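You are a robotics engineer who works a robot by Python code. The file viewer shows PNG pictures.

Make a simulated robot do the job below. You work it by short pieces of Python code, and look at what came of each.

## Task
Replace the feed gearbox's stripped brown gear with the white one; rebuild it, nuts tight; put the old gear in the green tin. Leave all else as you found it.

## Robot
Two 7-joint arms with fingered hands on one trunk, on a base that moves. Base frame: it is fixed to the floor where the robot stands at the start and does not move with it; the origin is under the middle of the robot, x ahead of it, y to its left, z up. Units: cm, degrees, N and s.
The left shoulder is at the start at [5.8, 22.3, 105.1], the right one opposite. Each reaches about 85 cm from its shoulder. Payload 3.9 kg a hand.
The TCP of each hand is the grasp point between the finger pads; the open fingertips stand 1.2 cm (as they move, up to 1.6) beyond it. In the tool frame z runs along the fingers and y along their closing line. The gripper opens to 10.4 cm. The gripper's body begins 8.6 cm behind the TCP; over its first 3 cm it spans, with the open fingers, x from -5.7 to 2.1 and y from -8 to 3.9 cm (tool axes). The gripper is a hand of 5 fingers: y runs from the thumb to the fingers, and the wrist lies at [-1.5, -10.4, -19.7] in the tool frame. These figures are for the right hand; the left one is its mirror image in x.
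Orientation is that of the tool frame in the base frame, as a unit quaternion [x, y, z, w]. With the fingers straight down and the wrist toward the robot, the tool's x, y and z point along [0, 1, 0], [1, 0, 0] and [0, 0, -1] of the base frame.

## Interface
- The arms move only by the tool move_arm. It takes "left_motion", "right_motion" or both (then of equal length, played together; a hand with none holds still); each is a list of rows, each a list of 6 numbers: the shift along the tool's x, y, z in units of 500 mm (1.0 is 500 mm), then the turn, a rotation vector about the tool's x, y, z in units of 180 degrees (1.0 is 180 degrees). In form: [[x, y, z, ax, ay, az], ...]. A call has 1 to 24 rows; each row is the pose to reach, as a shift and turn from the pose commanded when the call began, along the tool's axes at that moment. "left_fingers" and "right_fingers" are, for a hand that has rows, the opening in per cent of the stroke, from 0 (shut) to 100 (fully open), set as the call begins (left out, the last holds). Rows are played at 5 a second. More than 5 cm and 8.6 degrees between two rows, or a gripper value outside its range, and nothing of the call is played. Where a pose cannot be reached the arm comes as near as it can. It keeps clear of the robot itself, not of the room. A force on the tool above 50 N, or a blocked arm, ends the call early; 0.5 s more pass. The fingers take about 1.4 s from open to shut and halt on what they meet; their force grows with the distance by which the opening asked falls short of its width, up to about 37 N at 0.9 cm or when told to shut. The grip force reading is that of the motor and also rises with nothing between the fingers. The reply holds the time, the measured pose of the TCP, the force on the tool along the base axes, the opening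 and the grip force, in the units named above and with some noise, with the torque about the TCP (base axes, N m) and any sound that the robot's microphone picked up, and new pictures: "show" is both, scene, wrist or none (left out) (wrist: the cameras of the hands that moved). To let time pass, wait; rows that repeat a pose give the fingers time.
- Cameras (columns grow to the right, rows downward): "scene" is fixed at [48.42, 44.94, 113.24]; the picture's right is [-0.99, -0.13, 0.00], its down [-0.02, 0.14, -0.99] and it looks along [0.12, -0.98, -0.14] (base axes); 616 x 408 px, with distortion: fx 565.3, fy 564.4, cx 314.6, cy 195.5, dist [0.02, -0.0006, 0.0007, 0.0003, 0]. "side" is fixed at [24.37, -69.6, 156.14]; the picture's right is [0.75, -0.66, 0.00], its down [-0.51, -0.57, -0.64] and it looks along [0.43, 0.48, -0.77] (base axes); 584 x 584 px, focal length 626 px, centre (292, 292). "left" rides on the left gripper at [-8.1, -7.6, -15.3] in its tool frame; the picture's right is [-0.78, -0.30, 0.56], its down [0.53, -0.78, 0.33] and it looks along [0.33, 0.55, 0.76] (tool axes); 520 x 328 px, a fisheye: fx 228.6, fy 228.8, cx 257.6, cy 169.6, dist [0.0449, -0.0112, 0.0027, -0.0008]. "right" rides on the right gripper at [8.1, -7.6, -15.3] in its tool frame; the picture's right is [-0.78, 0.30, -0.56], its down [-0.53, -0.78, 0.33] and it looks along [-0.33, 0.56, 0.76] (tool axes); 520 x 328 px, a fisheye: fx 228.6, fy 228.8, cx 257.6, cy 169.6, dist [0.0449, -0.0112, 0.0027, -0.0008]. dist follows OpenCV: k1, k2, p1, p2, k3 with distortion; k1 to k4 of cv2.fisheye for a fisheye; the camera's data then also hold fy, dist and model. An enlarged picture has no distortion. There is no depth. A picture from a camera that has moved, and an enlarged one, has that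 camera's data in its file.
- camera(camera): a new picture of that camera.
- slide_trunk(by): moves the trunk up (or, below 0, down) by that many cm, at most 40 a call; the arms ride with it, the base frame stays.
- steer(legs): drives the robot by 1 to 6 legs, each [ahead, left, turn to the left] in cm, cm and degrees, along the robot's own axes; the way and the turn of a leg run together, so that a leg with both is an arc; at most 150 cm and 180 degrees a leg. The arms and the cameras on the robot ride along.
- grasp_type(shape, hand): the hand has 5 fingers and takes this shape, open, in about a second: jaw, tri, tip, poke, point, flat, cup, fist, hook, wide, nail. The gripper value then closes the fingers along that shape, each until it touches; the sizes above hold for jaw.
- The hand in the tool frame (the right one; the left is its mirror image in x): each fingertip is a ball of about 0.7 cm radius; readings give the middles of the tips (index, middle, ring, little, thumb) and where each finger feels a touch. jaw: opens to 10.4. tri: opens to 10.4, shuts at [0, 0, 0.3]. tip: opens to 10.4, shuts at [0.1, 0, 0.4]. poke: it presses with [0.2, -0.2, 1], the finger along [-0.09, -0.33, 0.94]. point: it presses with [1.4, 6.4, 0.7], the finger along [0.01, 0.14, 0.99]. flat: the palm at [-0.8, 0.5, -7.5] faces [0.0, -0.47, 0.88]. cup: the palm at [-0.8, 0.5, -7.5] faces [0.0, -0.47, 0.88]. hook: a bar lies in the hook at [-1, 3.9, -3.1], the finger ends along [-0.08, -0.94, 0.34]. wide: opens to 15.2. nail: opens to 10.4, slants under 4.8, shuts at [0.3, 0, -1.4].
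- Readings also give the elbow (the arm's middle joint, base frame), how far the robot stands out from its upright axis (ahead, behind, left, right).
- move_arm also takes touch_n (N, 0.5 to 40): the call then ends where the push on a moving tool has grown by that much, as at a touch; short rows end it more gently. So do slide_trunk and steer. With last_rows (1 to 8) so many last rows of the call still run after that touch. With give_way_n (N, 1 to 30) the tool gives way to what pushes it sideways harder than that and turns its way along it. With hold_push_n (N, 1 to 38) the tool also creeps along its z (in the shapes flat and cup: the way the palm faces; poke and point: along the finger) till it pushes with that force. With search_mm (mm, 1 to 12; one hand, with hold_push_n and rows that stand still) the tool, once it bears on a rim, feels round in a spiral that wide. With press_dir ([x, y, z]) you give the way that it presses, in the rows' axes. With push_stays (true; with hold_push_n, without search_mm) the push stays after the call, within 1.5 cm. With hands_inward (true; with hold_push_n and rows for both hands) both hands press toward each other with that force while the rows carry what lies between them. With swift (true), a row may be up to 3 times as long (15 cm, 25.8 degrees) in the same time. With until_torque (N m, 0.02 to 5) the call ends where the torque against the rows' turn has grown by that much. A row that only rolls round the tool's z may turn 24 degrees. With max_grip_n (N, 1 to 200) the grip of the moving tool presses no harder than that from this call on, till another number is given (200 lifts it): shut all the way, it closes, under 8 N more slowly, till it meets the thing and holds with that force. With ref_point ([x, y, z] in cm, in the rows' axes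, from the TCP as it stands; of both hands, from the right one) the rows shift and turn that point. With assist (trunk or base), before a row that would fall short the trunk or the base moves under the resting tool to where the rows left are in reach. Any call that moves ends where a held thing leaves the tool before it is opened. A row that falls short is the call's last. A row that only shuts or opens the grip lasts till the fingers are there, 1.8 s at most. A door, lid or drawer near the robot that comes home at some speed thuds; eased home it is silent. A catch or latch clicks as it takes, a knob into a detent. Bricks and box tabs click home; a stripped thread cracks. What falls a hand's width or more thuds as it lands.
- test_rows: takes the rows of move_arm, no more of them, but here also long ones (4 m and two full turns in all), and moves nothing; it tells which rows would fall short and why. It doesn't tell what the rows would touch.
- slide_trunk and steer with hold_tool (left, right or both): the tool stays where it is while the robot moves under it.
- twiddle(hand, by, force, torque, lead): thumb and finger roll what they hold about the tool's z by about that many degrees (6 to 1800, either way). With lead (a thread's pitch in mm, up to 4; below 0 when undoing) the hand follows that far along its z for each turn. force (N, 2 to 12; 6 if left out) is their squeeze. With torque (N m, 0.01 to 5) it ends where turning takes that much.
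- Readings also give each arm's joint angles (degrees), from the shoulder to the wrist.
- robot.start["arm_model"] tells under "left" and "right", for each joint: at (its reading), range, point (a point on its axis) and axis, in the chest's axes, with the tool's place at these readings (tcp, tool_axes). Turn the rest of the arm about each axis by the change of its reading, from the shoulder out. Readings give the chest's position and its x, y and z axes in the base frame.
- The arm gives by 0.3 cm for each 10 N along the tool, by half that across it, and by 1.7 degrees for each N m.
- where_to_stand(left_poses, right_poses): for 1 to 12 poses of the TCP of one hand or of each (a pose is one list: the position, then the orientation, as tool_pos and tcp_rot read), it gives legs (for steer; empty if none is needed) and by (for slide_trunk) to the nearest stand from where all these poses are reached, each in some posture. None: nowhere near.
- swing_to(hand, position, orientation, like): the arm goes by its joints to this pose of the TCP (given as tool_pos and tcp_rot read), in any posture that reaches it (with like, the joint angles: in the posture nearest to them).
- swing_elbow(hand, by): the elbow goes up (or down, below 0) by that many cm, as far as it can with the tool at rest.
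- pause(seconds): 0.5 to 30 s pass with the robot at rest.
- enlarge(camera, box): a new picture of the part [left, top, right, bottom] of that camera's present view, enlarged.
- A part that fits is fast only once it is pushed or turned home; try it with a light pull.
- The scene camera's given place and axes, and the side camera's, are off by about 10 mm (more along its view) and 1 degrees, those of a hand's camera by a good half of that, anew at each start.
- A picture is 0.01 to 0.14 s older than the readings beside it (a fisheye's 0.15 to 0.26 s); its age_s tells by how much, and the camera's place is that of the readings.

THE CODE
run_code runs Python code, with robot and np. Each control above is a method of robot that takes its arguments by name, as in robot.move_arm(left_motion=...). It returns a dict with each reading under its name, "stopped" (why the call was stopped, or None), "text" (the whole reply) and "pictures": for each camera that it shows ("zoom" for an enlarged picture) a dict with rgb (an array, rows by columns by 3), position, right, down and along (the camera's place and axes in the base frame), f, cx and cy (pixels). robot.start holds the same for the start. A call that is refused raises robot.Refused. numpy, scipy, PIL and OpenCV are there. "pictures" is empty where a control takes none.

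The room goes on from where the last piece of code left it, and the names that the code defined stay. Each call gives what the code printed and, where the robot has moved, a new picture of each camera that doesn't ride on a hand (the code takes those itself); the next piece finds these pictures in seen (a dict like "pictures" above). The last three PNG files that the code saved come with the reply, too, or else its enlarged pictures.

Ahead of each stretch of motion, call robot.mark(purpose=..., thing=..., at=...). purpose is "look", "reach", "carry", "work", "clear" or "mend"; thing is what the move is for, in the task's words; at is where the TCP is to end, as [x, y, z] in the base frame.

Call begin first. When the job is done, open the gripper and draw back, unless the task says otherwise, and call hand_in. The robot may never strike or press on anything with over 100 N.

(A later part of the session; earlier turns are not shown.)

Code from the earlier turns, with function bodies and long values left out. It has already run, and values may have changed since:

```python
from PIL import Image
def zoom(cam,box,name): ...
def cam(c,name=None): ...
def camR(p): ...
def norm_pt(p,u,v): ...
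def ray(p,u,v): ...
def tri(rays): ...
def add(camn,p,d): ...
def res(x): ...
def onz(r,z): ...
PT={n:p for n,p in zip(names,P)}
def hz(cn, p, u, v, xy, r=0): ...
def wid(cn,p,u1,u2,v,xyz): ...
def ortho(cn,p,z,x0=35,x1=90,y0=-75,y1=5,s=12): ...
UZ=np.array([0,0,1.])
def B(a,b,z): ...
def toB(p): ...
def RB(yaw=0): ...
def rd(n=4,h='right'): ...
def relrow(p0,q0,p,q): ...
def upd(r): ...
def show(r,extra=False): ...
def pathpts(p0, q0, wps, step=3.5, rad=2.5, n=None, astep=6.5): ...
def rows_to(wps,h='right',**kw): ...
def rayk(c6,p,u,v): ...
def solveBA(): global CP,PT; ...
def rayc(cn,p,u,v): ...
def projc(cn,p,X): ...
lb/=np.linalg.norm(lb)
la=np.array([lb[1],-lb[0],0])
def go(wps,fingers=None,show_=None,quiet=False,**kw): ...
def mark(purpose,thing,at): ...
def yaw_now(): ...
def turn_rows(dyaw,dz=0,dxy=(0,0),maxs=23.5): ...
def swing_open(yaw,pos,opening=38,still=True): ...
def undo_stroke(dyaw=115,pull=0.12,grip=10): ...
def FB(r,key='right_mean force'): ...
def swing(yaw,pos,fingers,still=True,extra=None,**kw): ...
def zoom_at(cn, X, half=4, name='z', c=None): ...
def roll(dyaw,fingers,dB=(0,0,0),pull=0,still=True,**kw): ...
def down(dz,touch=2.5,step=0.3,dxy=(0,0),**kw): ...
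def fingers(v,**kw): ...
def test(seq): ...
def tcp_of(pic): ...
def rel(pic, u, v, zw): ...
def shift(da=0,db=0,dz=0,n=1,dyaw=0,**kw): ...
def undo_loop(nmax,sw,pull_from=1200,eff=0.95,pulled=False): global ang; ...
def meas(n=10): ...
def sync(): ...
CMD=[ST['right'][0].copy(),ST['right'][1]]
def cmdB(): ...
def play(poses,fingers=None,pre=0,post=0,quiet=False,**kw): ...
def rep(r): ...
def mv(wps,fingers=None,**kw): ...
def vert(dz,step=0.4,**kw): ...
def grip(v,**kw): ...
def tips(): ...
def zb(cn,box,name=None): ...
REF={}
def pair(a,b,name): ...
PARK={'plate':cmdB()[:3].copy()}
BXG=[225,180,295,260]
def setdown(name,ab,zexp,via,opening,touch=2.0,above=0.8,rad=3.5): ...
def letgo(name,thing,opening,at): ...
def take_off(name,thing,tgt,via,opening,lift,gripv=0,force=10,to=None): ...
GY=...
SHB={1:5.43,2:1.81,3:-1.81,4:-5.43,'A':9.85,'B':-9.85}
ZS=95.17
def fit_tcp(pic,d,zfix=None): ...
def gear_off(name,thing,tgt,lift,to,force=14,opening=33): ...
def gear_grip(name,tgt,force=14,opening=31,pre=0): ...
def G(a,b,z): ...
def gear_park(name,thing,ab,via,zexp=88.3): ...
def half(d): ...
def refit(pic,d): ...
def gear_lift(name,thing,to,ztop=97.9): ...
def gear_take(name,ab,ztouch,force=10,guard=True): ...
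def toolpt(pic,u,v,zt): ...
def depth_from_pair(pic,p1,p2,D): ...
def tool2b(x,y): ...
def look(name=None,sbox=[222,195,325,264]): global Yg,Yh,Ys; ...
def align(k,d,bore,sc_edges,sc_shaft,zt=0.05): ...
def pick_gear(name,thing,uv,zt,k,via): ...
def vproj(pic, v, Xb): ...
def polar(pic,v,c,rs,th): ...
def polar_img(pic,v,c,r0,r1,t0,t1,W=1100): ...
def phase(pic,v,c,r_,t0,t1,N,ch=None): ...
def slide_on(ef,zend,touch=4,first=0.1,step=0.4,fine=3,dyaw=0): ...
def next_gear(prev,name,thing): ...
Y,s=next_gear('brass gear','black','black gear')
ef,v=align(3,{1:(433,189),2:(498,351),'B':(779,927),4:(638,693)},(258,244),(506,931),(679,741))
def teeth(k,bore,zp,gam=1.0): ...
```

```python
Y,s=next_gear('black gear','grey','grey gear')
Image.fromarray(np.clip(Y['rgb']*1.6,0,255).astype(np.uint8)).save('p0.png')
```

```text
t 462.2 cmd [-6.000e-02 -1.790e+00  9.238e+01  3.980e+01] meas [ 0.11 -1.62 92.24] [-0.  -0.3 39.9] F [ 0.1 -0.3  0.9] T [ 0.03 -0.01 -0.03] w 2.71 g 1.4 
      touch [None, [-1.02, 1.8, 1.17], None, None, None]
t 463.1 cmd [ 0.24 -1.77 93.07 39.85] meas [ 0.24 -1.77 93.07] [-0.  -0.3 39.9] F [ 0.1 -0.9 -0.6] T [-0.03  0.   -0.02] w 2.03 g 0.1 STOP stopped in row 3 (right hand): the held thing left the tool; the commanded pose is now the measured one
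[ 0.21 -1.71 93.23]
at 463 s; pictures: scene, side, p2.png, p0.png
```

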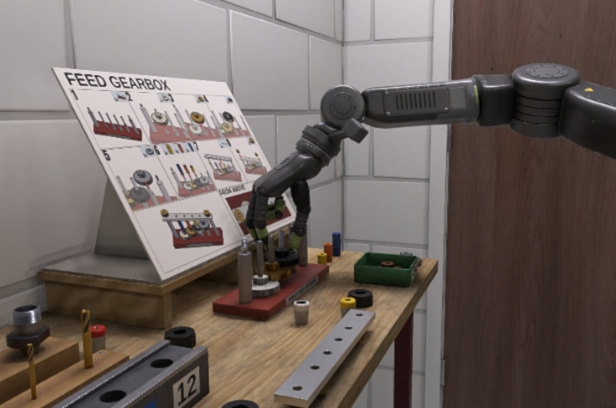

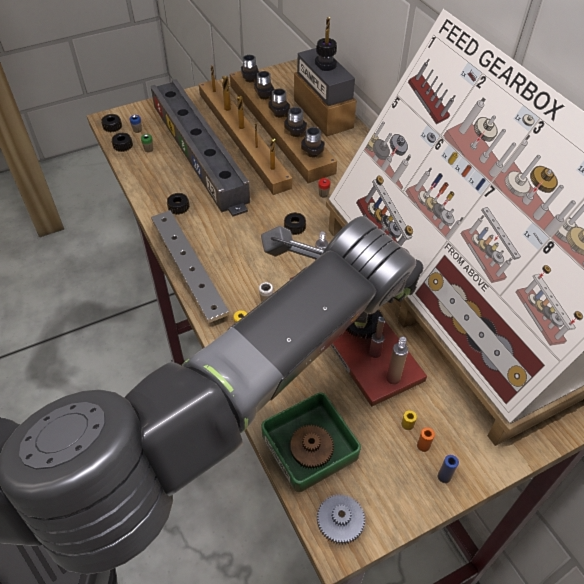

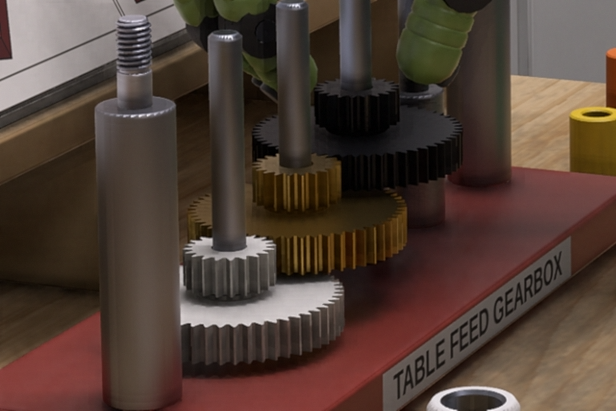

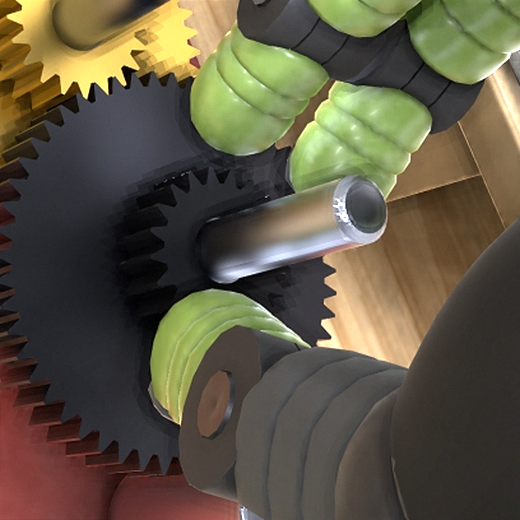

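```python
print('black pinion top',hz('scene',s,357,87,PT['h3']))
CMD[:]=[B(0.02,-1.8,93.15),RB(GY)]
pb=PARK['grey']
r=mv([G(*cmdB()[:2],100),G(pb[0]-0.05,pb[1],98.5),G(pb[0]-0.05,pb[1],89.9)],rad=2.5,step=3.2,fingers=22)
Y=zb('right',BXG,'p0'); print(toB(tcp_of(Y)[0]).round(2)); s=zb('scene',[222,235,325,304],'p2')
Image.fromarray(np.clip(Y['rgb']*1.6,0,255).astype(np.uint8)).save('p0.png')
```

```text
black pinion top 92.20355860432014
t 466.8 cmd [-15.05 -22.    89.9   40.  ] meas [-15.04 -21.74  89.72] [-0.  -0.3 39.9] F [0.4 0.1 0.2] T [ 0.02  0.   -0.01] w 2.21 g 0.1 
[-15.16 -21.83  89.87]
at 467 s; pictures: scene, side, p2.png, p0.png
```

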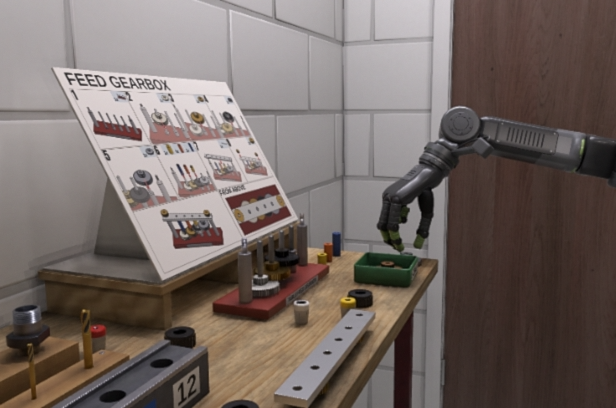

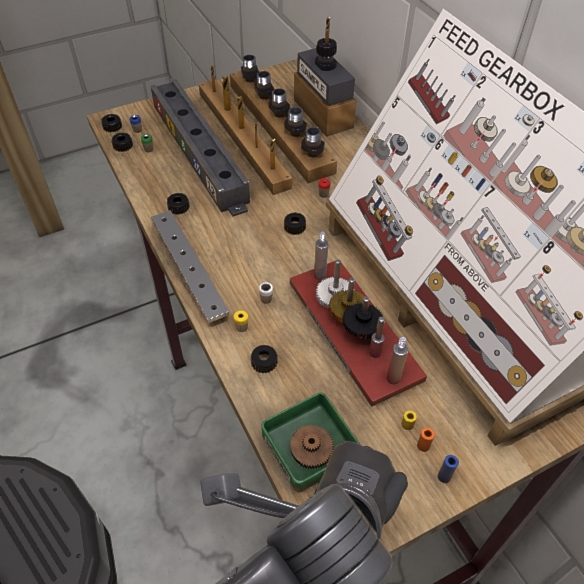

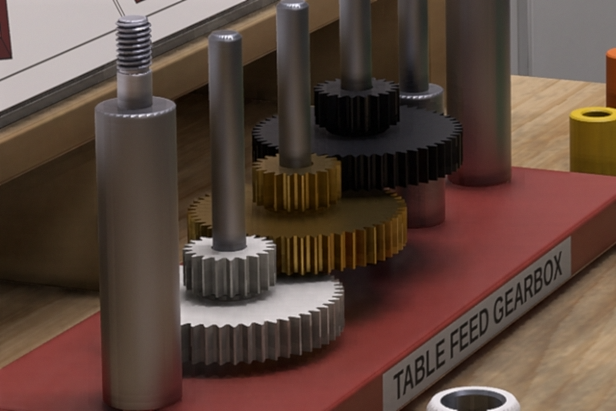

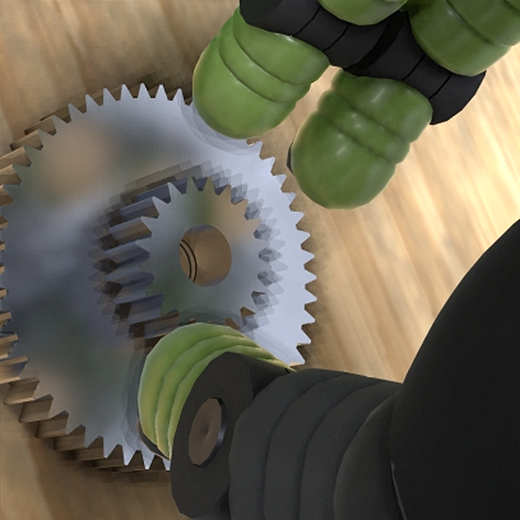

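```python
ok=pick_gear('grey','grey gear',(205,256),1.62,4,[100.3])
Image.fromarray(np.clip(Yg['rgb']*1.6,0,255).astype(np.uint8)).save('p1.png')
```

```text
tool pt [-0.13  0.1   1.62]
t 468.9 cmd [-15.02 -22.01  88.09  39.85] meas [-15.02 -22.01  88.09] [-0.  -0.3 39.9] F [-0.6  0.5  1.1] T [0.   0.03 0.  ] w 2.21 g 0.1 STOP stopped in row 8 (right hand): the force on the tool changed by as much as was asked; the commanded pose now lies on the row's line, as far along as t
      touch [None, None, None, None, [0.32, -2.23, 1.15]]
t 471.0 cmd [-14.91 -22.07  88.04  40.  ] meas [-14.98 -22.    88.04] [-0.1 -0.5 39.9] F [-0.2 -0.3  3. ] T [ 0.07 -0.04 -0.05] w 1.15 g 9.9 
      touch [[0.61, 0.95, 0.67], [-0.55, 0.96, 0.32], None, None, [-0.04, -0.82, 0.28]]
[[0.84, 1.22, 0.38], [-0.94, 1.37, 0.34], [-2.45, -0.59, -6.51], [-3.66, -0.62, -6.93], [-0.04, -1.28, 0.3]]
True
t 474.9 cmd [-0.15 -5.48 97.75 40.  ] meas [ 1.000e-02 -5.360e+00  9.782e+01] [-0.  -0.3 39.8] F [ 0.4 -1.5 -1.6] T [0.   0.02 0.  ] w 1.24 g 10.1 
      touch [[0.67, 0.88, 0.38], [-0.61, 1.03, 0.26], None, None, [-0.04, -0.68, 0.37]]
at 475 s; pictures: scene, side, p0.png, p2.png, p1.png
```

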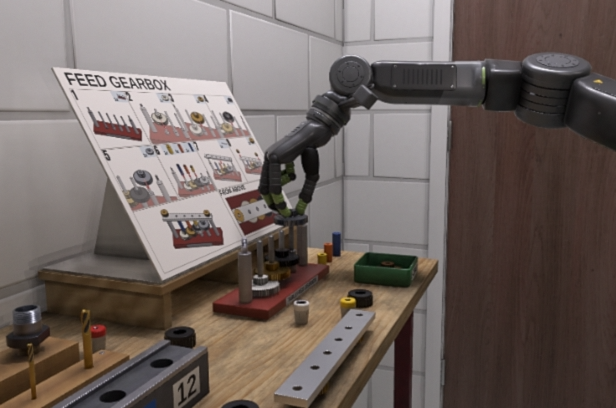

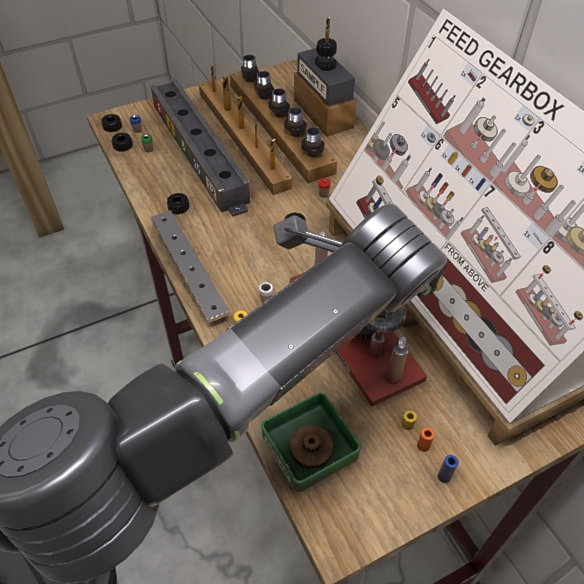

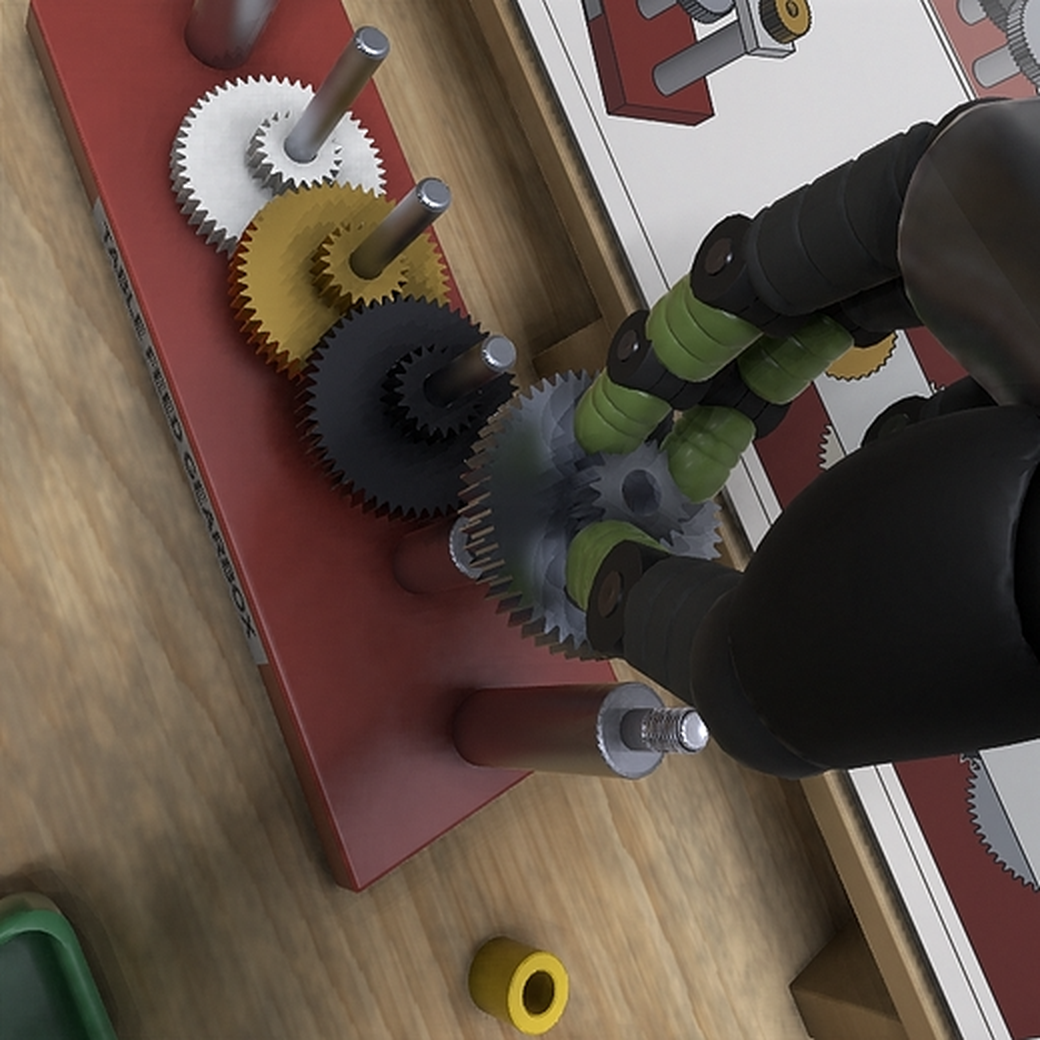

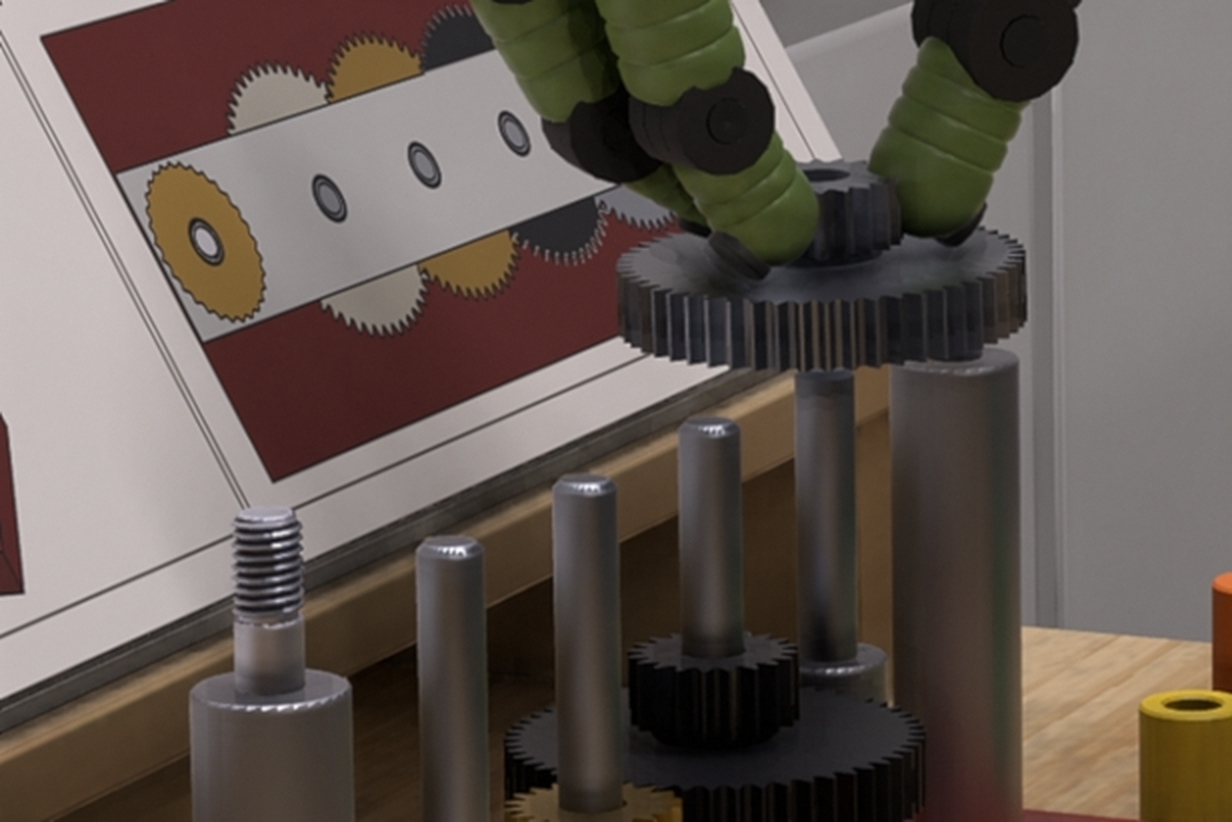

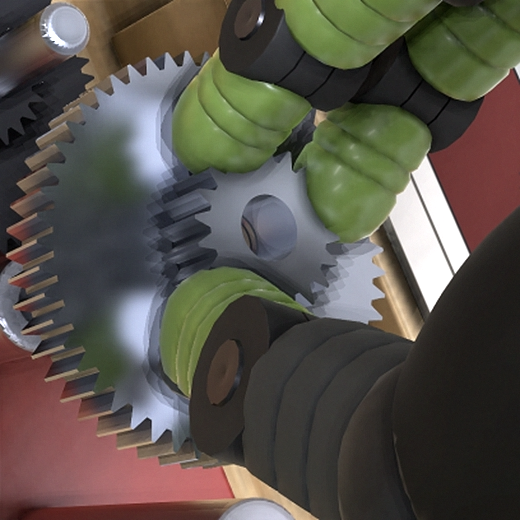

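```python
ef,v=align(4,{1:(372,42),2:(434,193),3:(499,352),'B':(696,730)},(269,227),(618,1027),(795,854),zt=0.0)
teeth(4,(269,227),92.2,0.8)
```

```text
tcp [-0.17 -5.46 97.86] [0.047 0.027 0.025 0.069] tool pt [-0.01  0.18  0.  ] hand err [-0.03  0.08] along scene right -0.01 scene err -0.03 rb [-0.91 -0.41]
err [-0.01  0.08]
at 475 s; pictures: p0.png
```

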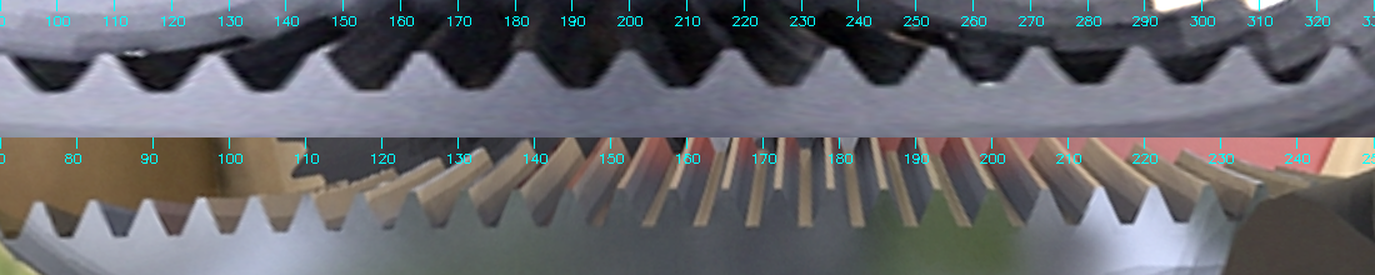

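```python
r=slide_on(ef*0.8,92.8,touch=4.5,dyaw=-2.85,step=0.3); tips()
look(sbox=[222,215,325,284])
```

```text
t 476.5 cmd [-4.000e-02 -5.530e+00  9.727e+01  3.696e+01] meas [-4.000e-02 -5.530e+00  9.727e+01] [-0.  -0.2 37. ] F [-0.   0.2  0.6] T [-0.01  0.01  0.  ] w 1.29 g 9.4 STOP stopped in row 6 (right hand): the force on the tool changed by as much as was asked; the commanded pose now lies on the row's line, as far along as t
      touch [[0.67, 0.85, 0.42], [-0.55, 0.84, 0.31], None, None, [-0.09, -0.75, 0.17]]
[[0.84, 1.22, 0.38], [-0.94, 1.37, 0.34], [-2.44, -0.56, -6.59], [-3.71, -0.43, -7.15], [0.02, -1.28, 0.24]]
at 477 s; pictures: scene, side, p0.png, p1.png, p2.png
```

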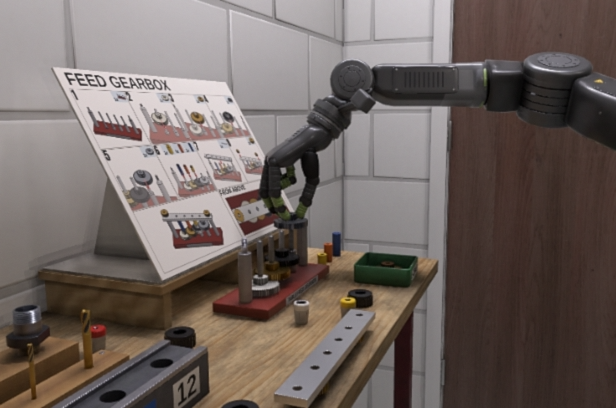

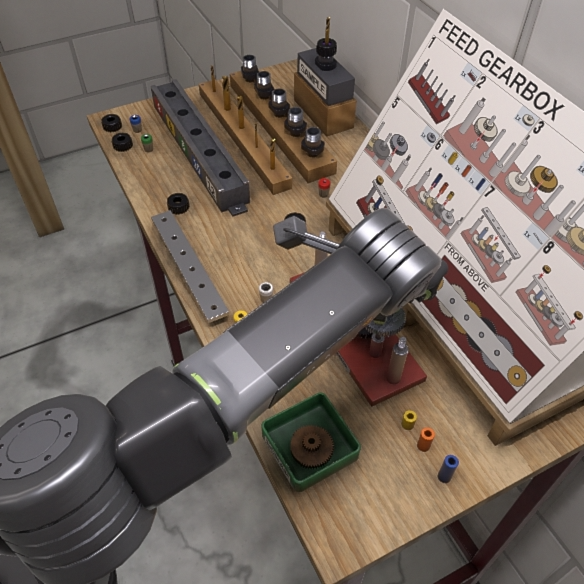

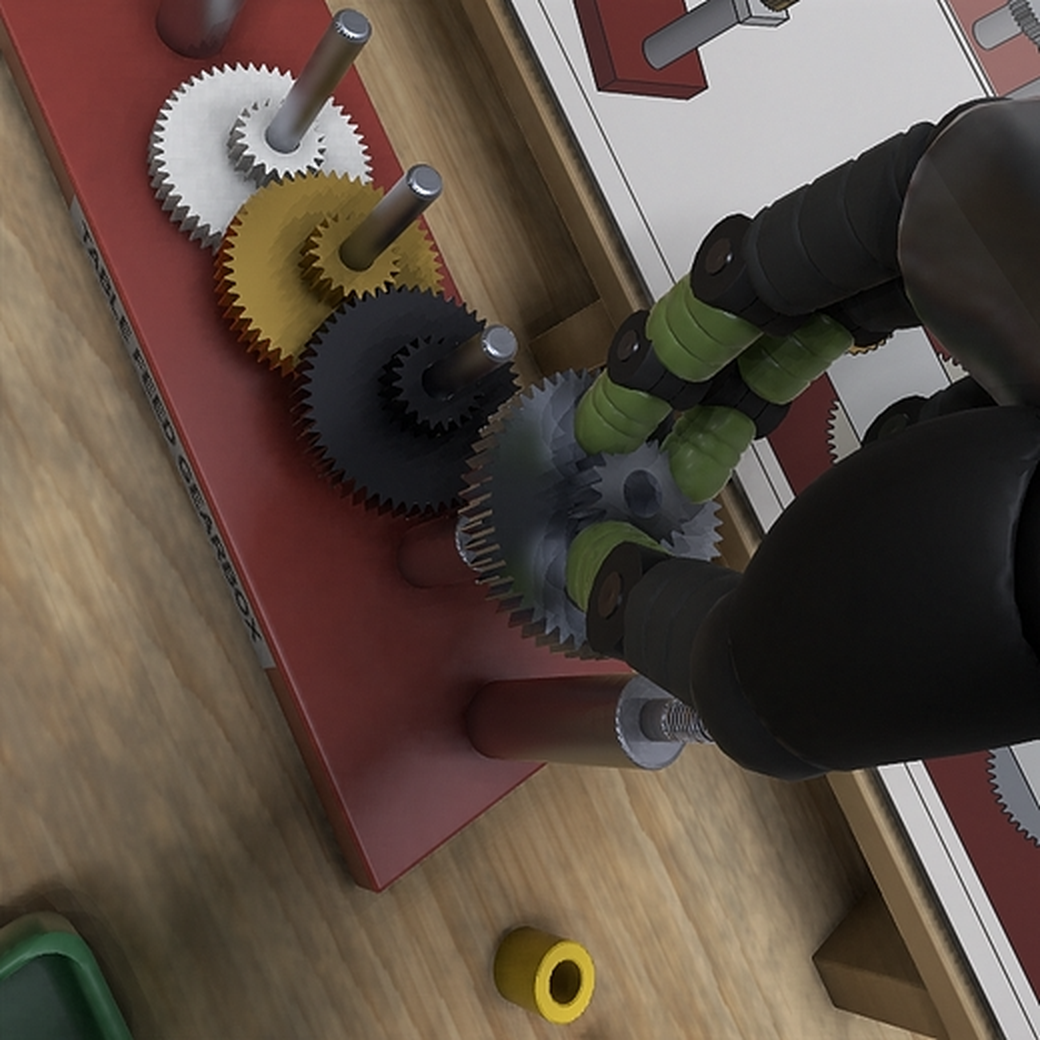

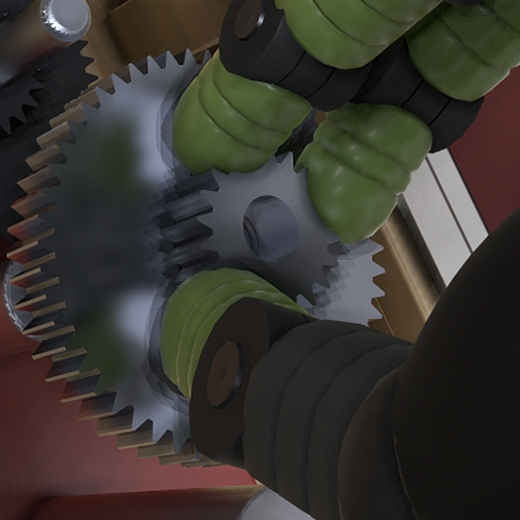

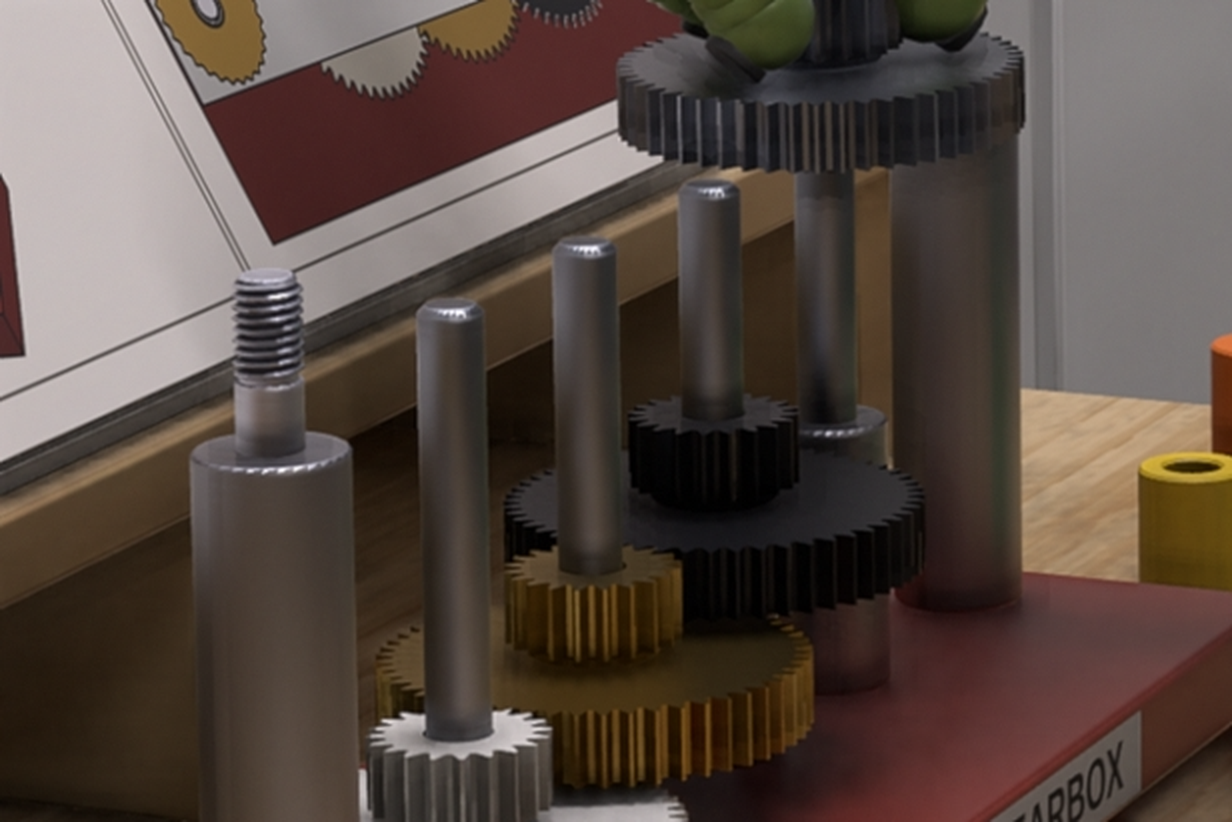

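```python
ef,v=align(4,{1:(353,24),2:(425,181),3:(499,342)},(272,229),(617,1025),(795,854),zt=0.0)
# compare with the reference taken when this gear came off the same shaft
for nm,pic in (('ref',REF['grey_up']),('now',Yg)):
    print(nm,toB(tcp_of(pic)[0]).round(2))
pair(REF['grey_up'],Yg,'p0')
Yb=zb('right',[240,195,280,235]); Image.fromarray(np.clip(Yb['rgb']*1.8,0,255).astype(np.uint8)).save('p1.png')
zoom_at('side',B(0,-5.43,95),3.5,'p2');
```

```text
tcp [-0.13 -5.61 97.39] [0.003 0.003 0.003] tool pt [-0.06  0.18  0.  ] hand err [ 0.05 -0.12] along scene right 0.01 scene err -0.05 rb [-0.91 -0.41]
err [ 0.09 -0.11]
ref [ 1.000e-02 -5.380e+00  9.789e+01]
now [-6.000e-02 -5.570e+00  9.735e+01]
at 477 s; pictures: p0.png, p1.png, p2.png
```

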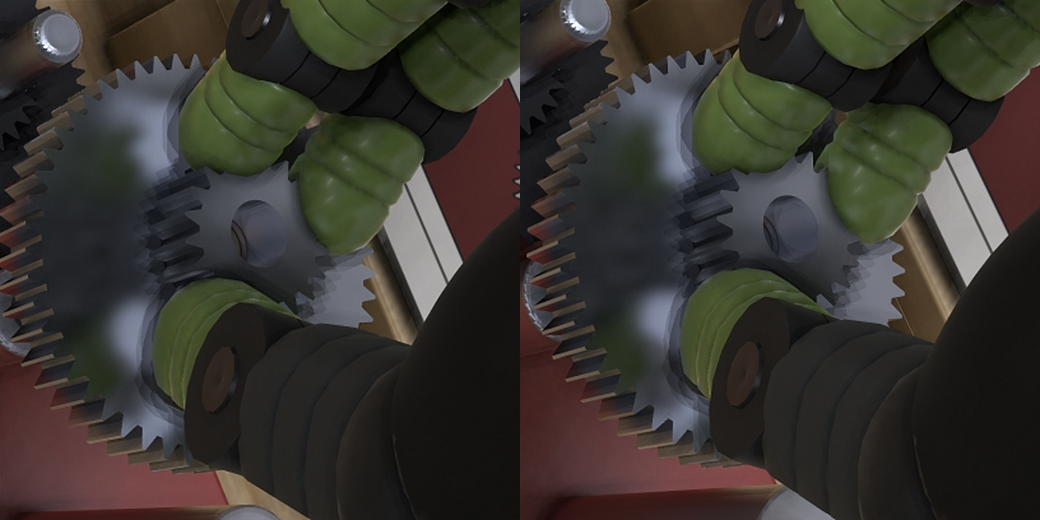

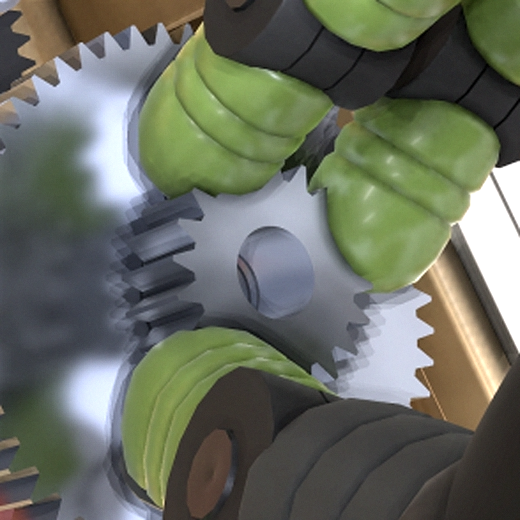

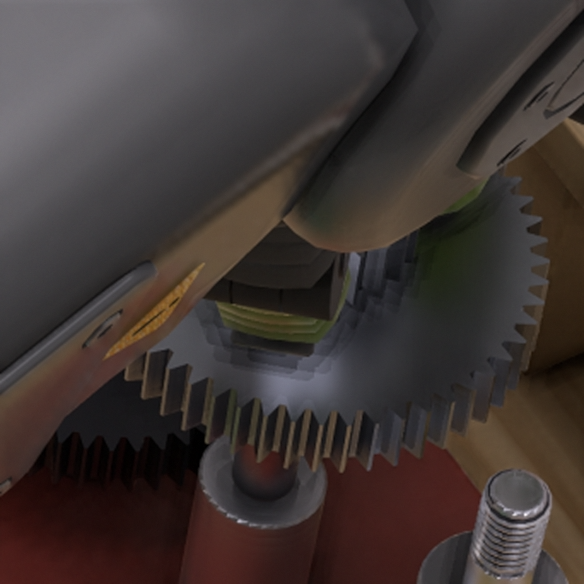

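```python
r=slide_on(ef,92.8,touch=5,first=-0.08,step=0.27,fine=4); tips()
look(sbox=[222,215,325,284])
```

```text
t 480.9 cmd [-9.000e-02 -5.390e+00  9.335e+01  3.696e+01] meas [-9.000e-02 -5.390e+00  9.335e+01] [-0.  -0.2 37. ] F [-0.3 -0.4  0.2] T [0.03 0.02 0.02] w 1.06 g 10.0 STOP stopped in row 19 (right hand): the force on the tool changed by as much as was asked; the commanded pose now lies on the row's line, as far along as 
      touch [[0.59, 0.75, 0.43], [-0.63, 0.96, 0.31], None, None, [0.03, -0.71, 0.32]]
[[0.93, 1.18, 0.39], [-1.02, 1.27, 0.26], [-2.44, -0.56, -6.59], [-3.71, -0.43, -7.15], [-0.03, -1.3, 0.28]]
at 481 s; pictures: scene, side, p0.png, p1.png, p2.png
```

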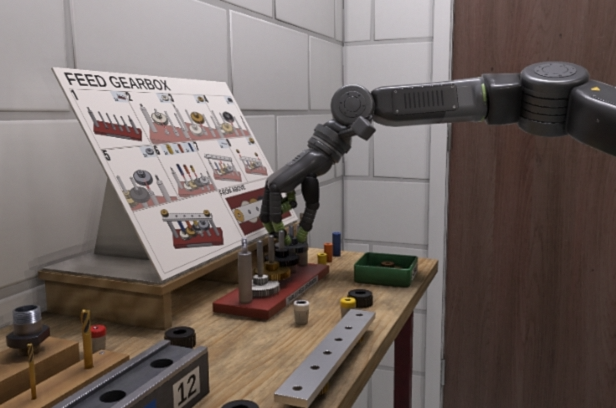

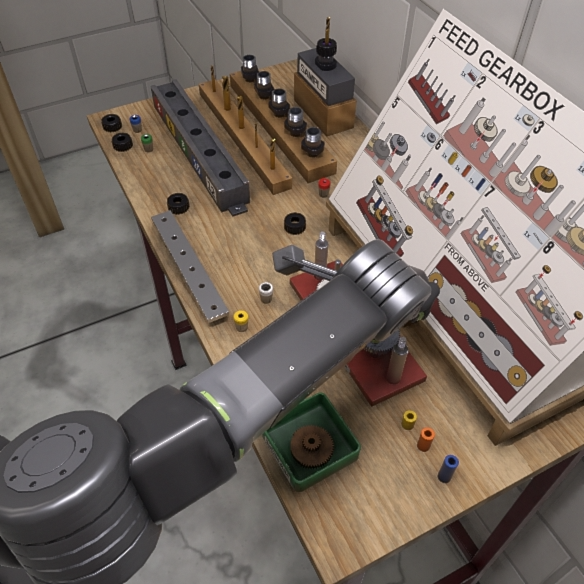

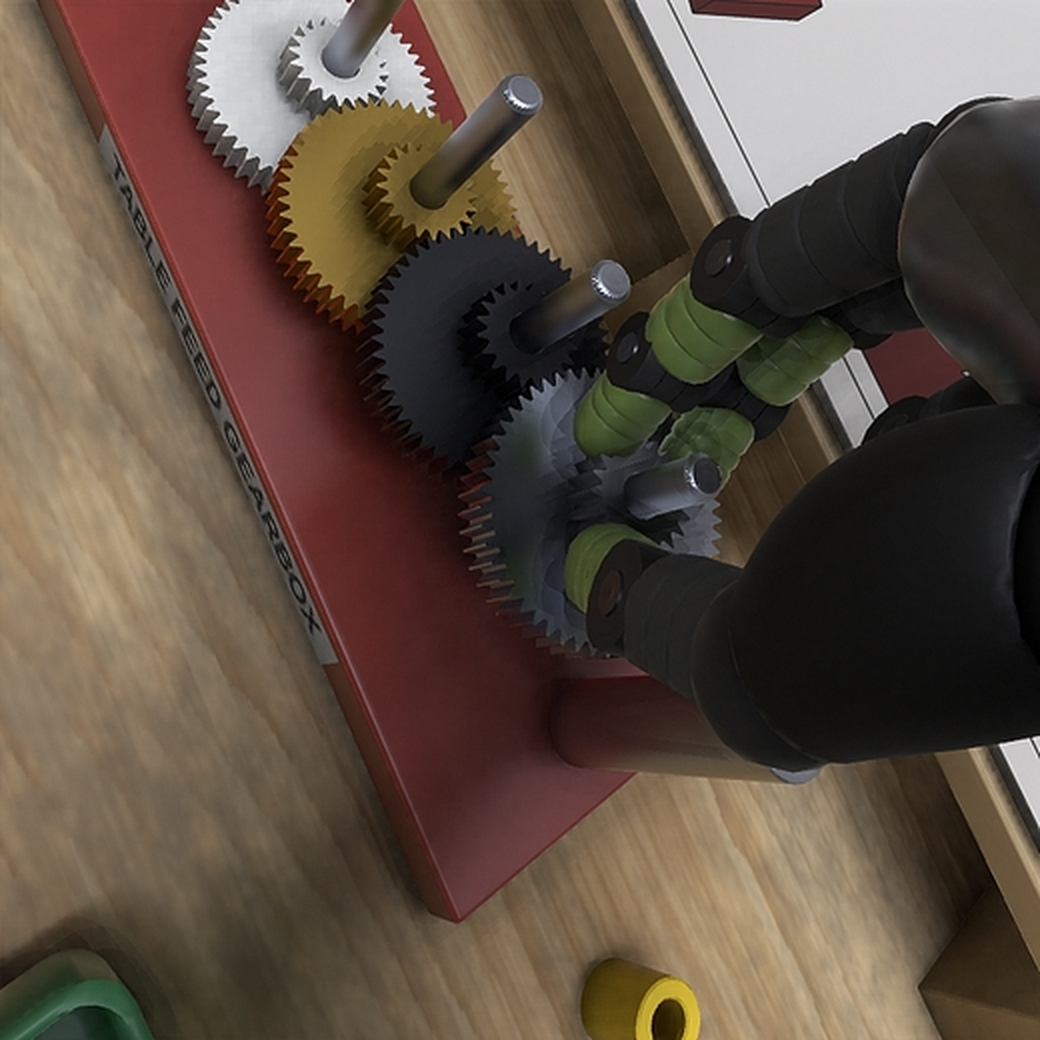

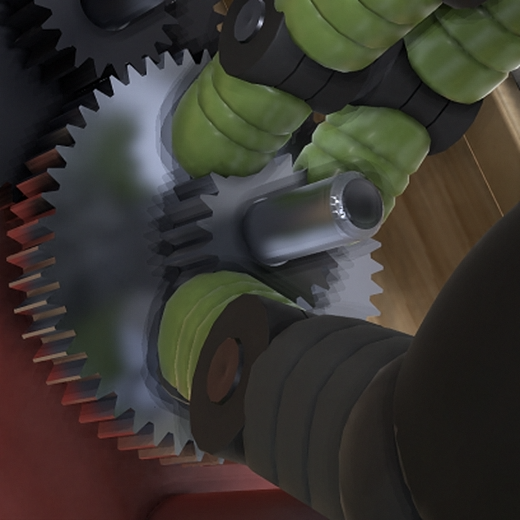

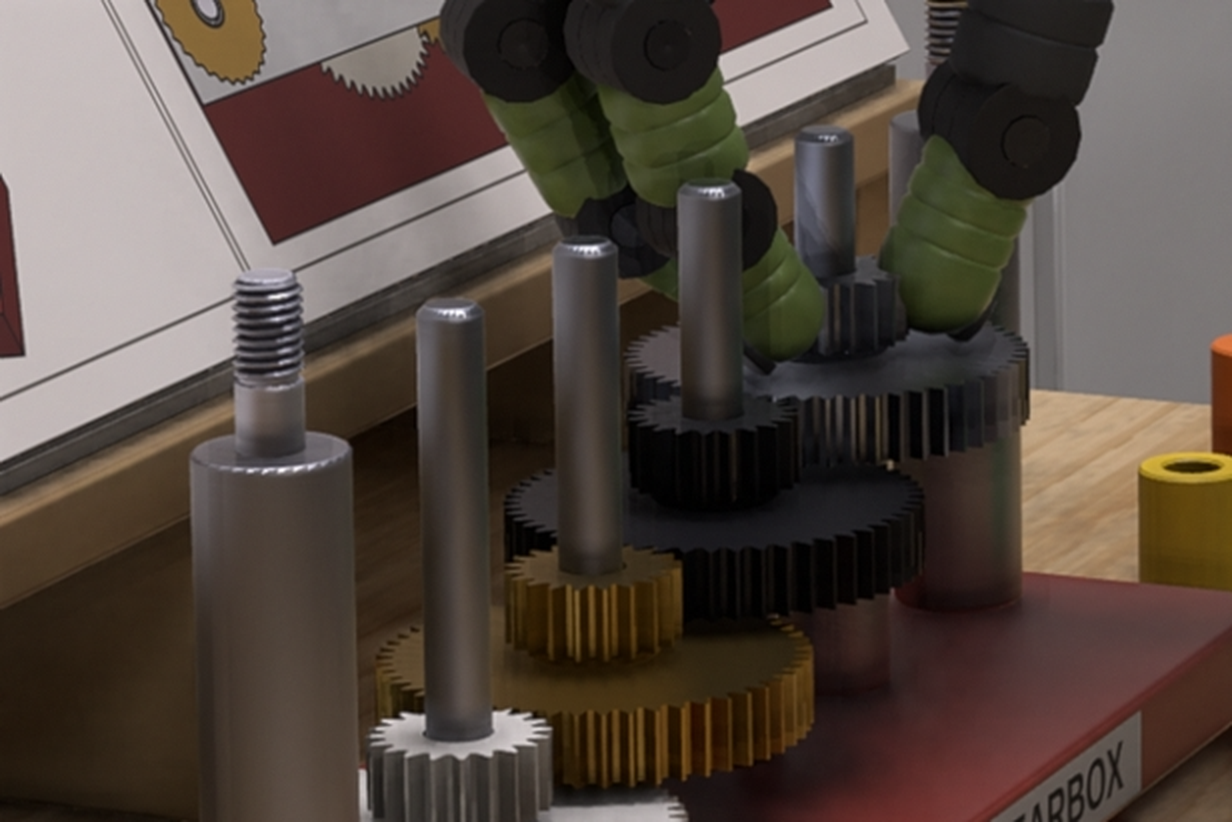

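```python
mark('clear','grey gear',B(0,SHB[4],99))
r=grip(29)
pb=PARK['blue']; print(PARK)
mark('reach','blue spacer',B(pb[0],pb[1]-0.15,90.2))
p0,q0=CMD
poses=[(p0+UZ*dz,q0) for dz in (0.8,2.2,3.8)]
poses+=pathpts(poses[-1][0],q0,[(p0+UZ*6.5,q0),(B(pb[0]+0.05,pb[1]-0.15,99.5),RB()),(B(pb[0]+0.05,pb[1]-0.15,91.6),RB())],rad=2.5,step=3.2)
r=play(poses)
Y=zb('right',BXG,'p0'); print(toB(tcp_of(Y)[0]).round(2)); s=zb('scene',[222,215,325,284],'p2')
```

```text
t 482.6 cmd [-0.23 -5.44 93.35 37.15] meas [-6.000e-02 -5.370e+00  9.328e+01] [-0.  -0.2 37. ] F [-0.  -0.2  1.1] T [ 0.01 -0.04  0.  ] w 3.03 g 0.0 
      touch [None, [-1.35, 1.91, 1.19], None, None, None]
{'plate': array([-16.22,  20.65,  88.73]), 'yellow': array([ -1.57, -15.2 ,  87.91]), 'orange': array([ -1.57, -19.  ,  89.03]), 'blue': array([ -1.57, -22.8 ,  89.71]), 'grey': array([-15.  , -22.  ,  88.14]), 'black': array([ -8.5 , -22.  ,  88.18]), 'brass': array([-8.4 , -2.8 , 88.12]), 'brown': array([-14.1 , -13.  ,  88.55])}
t 485.9 cmd [ -1.52 -22.95  91.6    0.  ] meas [ -1.49 -23.03  91.46] [ 0.1 -0.1 -0.1] F [ 0.5 -0.2 -0.1] T [-0.01 -0.    0.03] w 2.97 g 0.1 
[ -1.48 -22.96  91.5 ]
at 486 s; pictures: scene, side, p0.png, p2.png
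```

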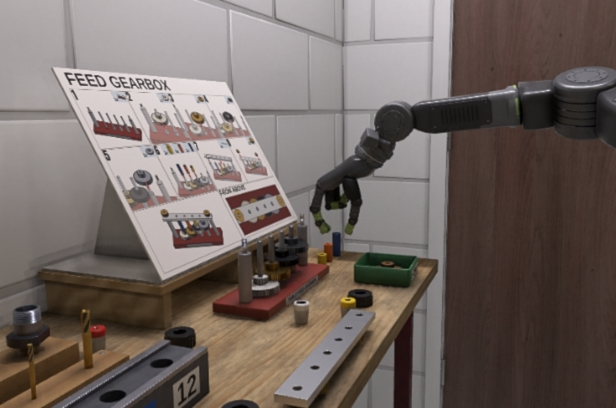

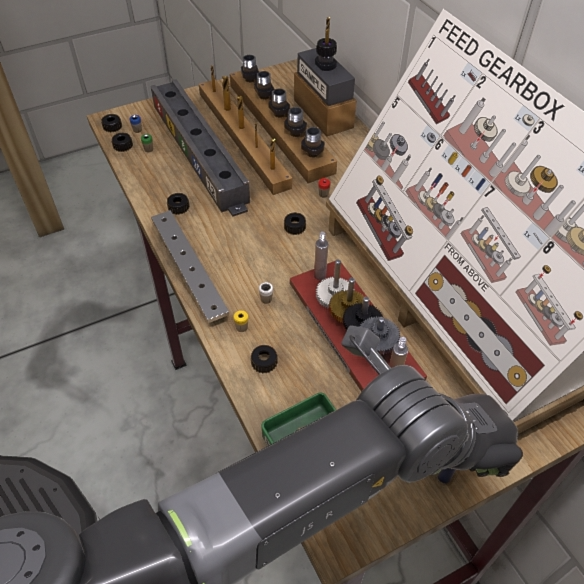

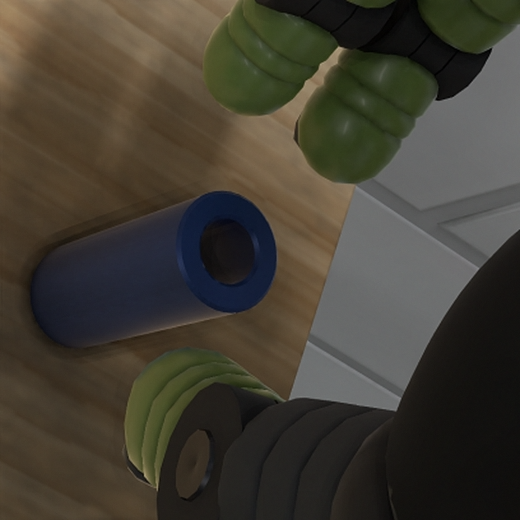

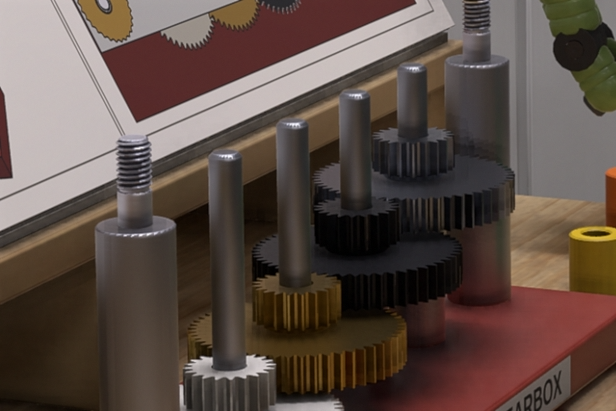

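```python
LEN={'blue':4.4,'orange':3.3,'yellow':2.2}
def pick_spacer(name,uv,zt,k):
    tp=toolpt(Y,*uv,zt); print('tool pt',tp.round(2))
    c=cmdB(); ab=c[:2]+np.array([tp[1]-0.12,tp[0]])
    zg=c[2]-zt-0.5
    r=play([(B(*ab,c[2]-(c[2]-zg)*f),RB()) for f in (0.3,0.75,1)],quiet=True)
    r=play([],fingers=0,pre=2,max_grip_n=9); tips()
    tc=r.get('right_touch') or [None]*5
    if not all(tc[i] is not None for i in (0,1,4)): return False
    zh=ZS+0.45+LEN[name]-0.5
    mark('carry',name+' spacer',B(0,SHB[k],93.9))
    r=mv([B(*ab,zh+2.2),B(-0.2,SHB[k],zh+2.2),B(-0.2,SHB[k],zh)],rad=2.5,step=3,post=1)
    look(sbox=[222,185,325,254]); return True
ok=pick_spacer('blue',(227,251),0.95,1)
```

```text
tool pt [-0.06  0.03  0.95]
t 488.3 cmd [ -1.61 -23.01  90.15   0.  ] meas [ -1.5  -22.9   90.08] [-0.  -0.2 -0. ] F [-0.1  0.1  0.1] T [-0.01  0.01  0.05] w 0.49 g 6.5 
      touch [[0.39, 0.5, 0.36], [-0.62, 0.57, 0.49], None, None, [-0.05, -0.7, 0.28]]
[[0.86, 0.8, 0.47], [-0.77, 0.98, 0.48], [-2.51, -0.73, -5.72], [-3.61, -0.78, -6.5], [-0.01, -1.38, 0.32]]
t 492.3 cmd [-0.2   5.43 99.52  0.  ] meas [-8.000e-02  5.580e+00  9.946e+01] [-0.1 -0.5 -0. ] F [-0.6 -0.4  0. ] T [-0.03 -0.01  0.02] w 0.48 g 9.2 
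      touch [[0.58, 0.48, 0.38], [-0.65, 0.6, 0.53], None, None, [0.02, -0.76, 0.4]]
at 492 s; pictures: scene, side, p0.png, p1.png, p2.png
```

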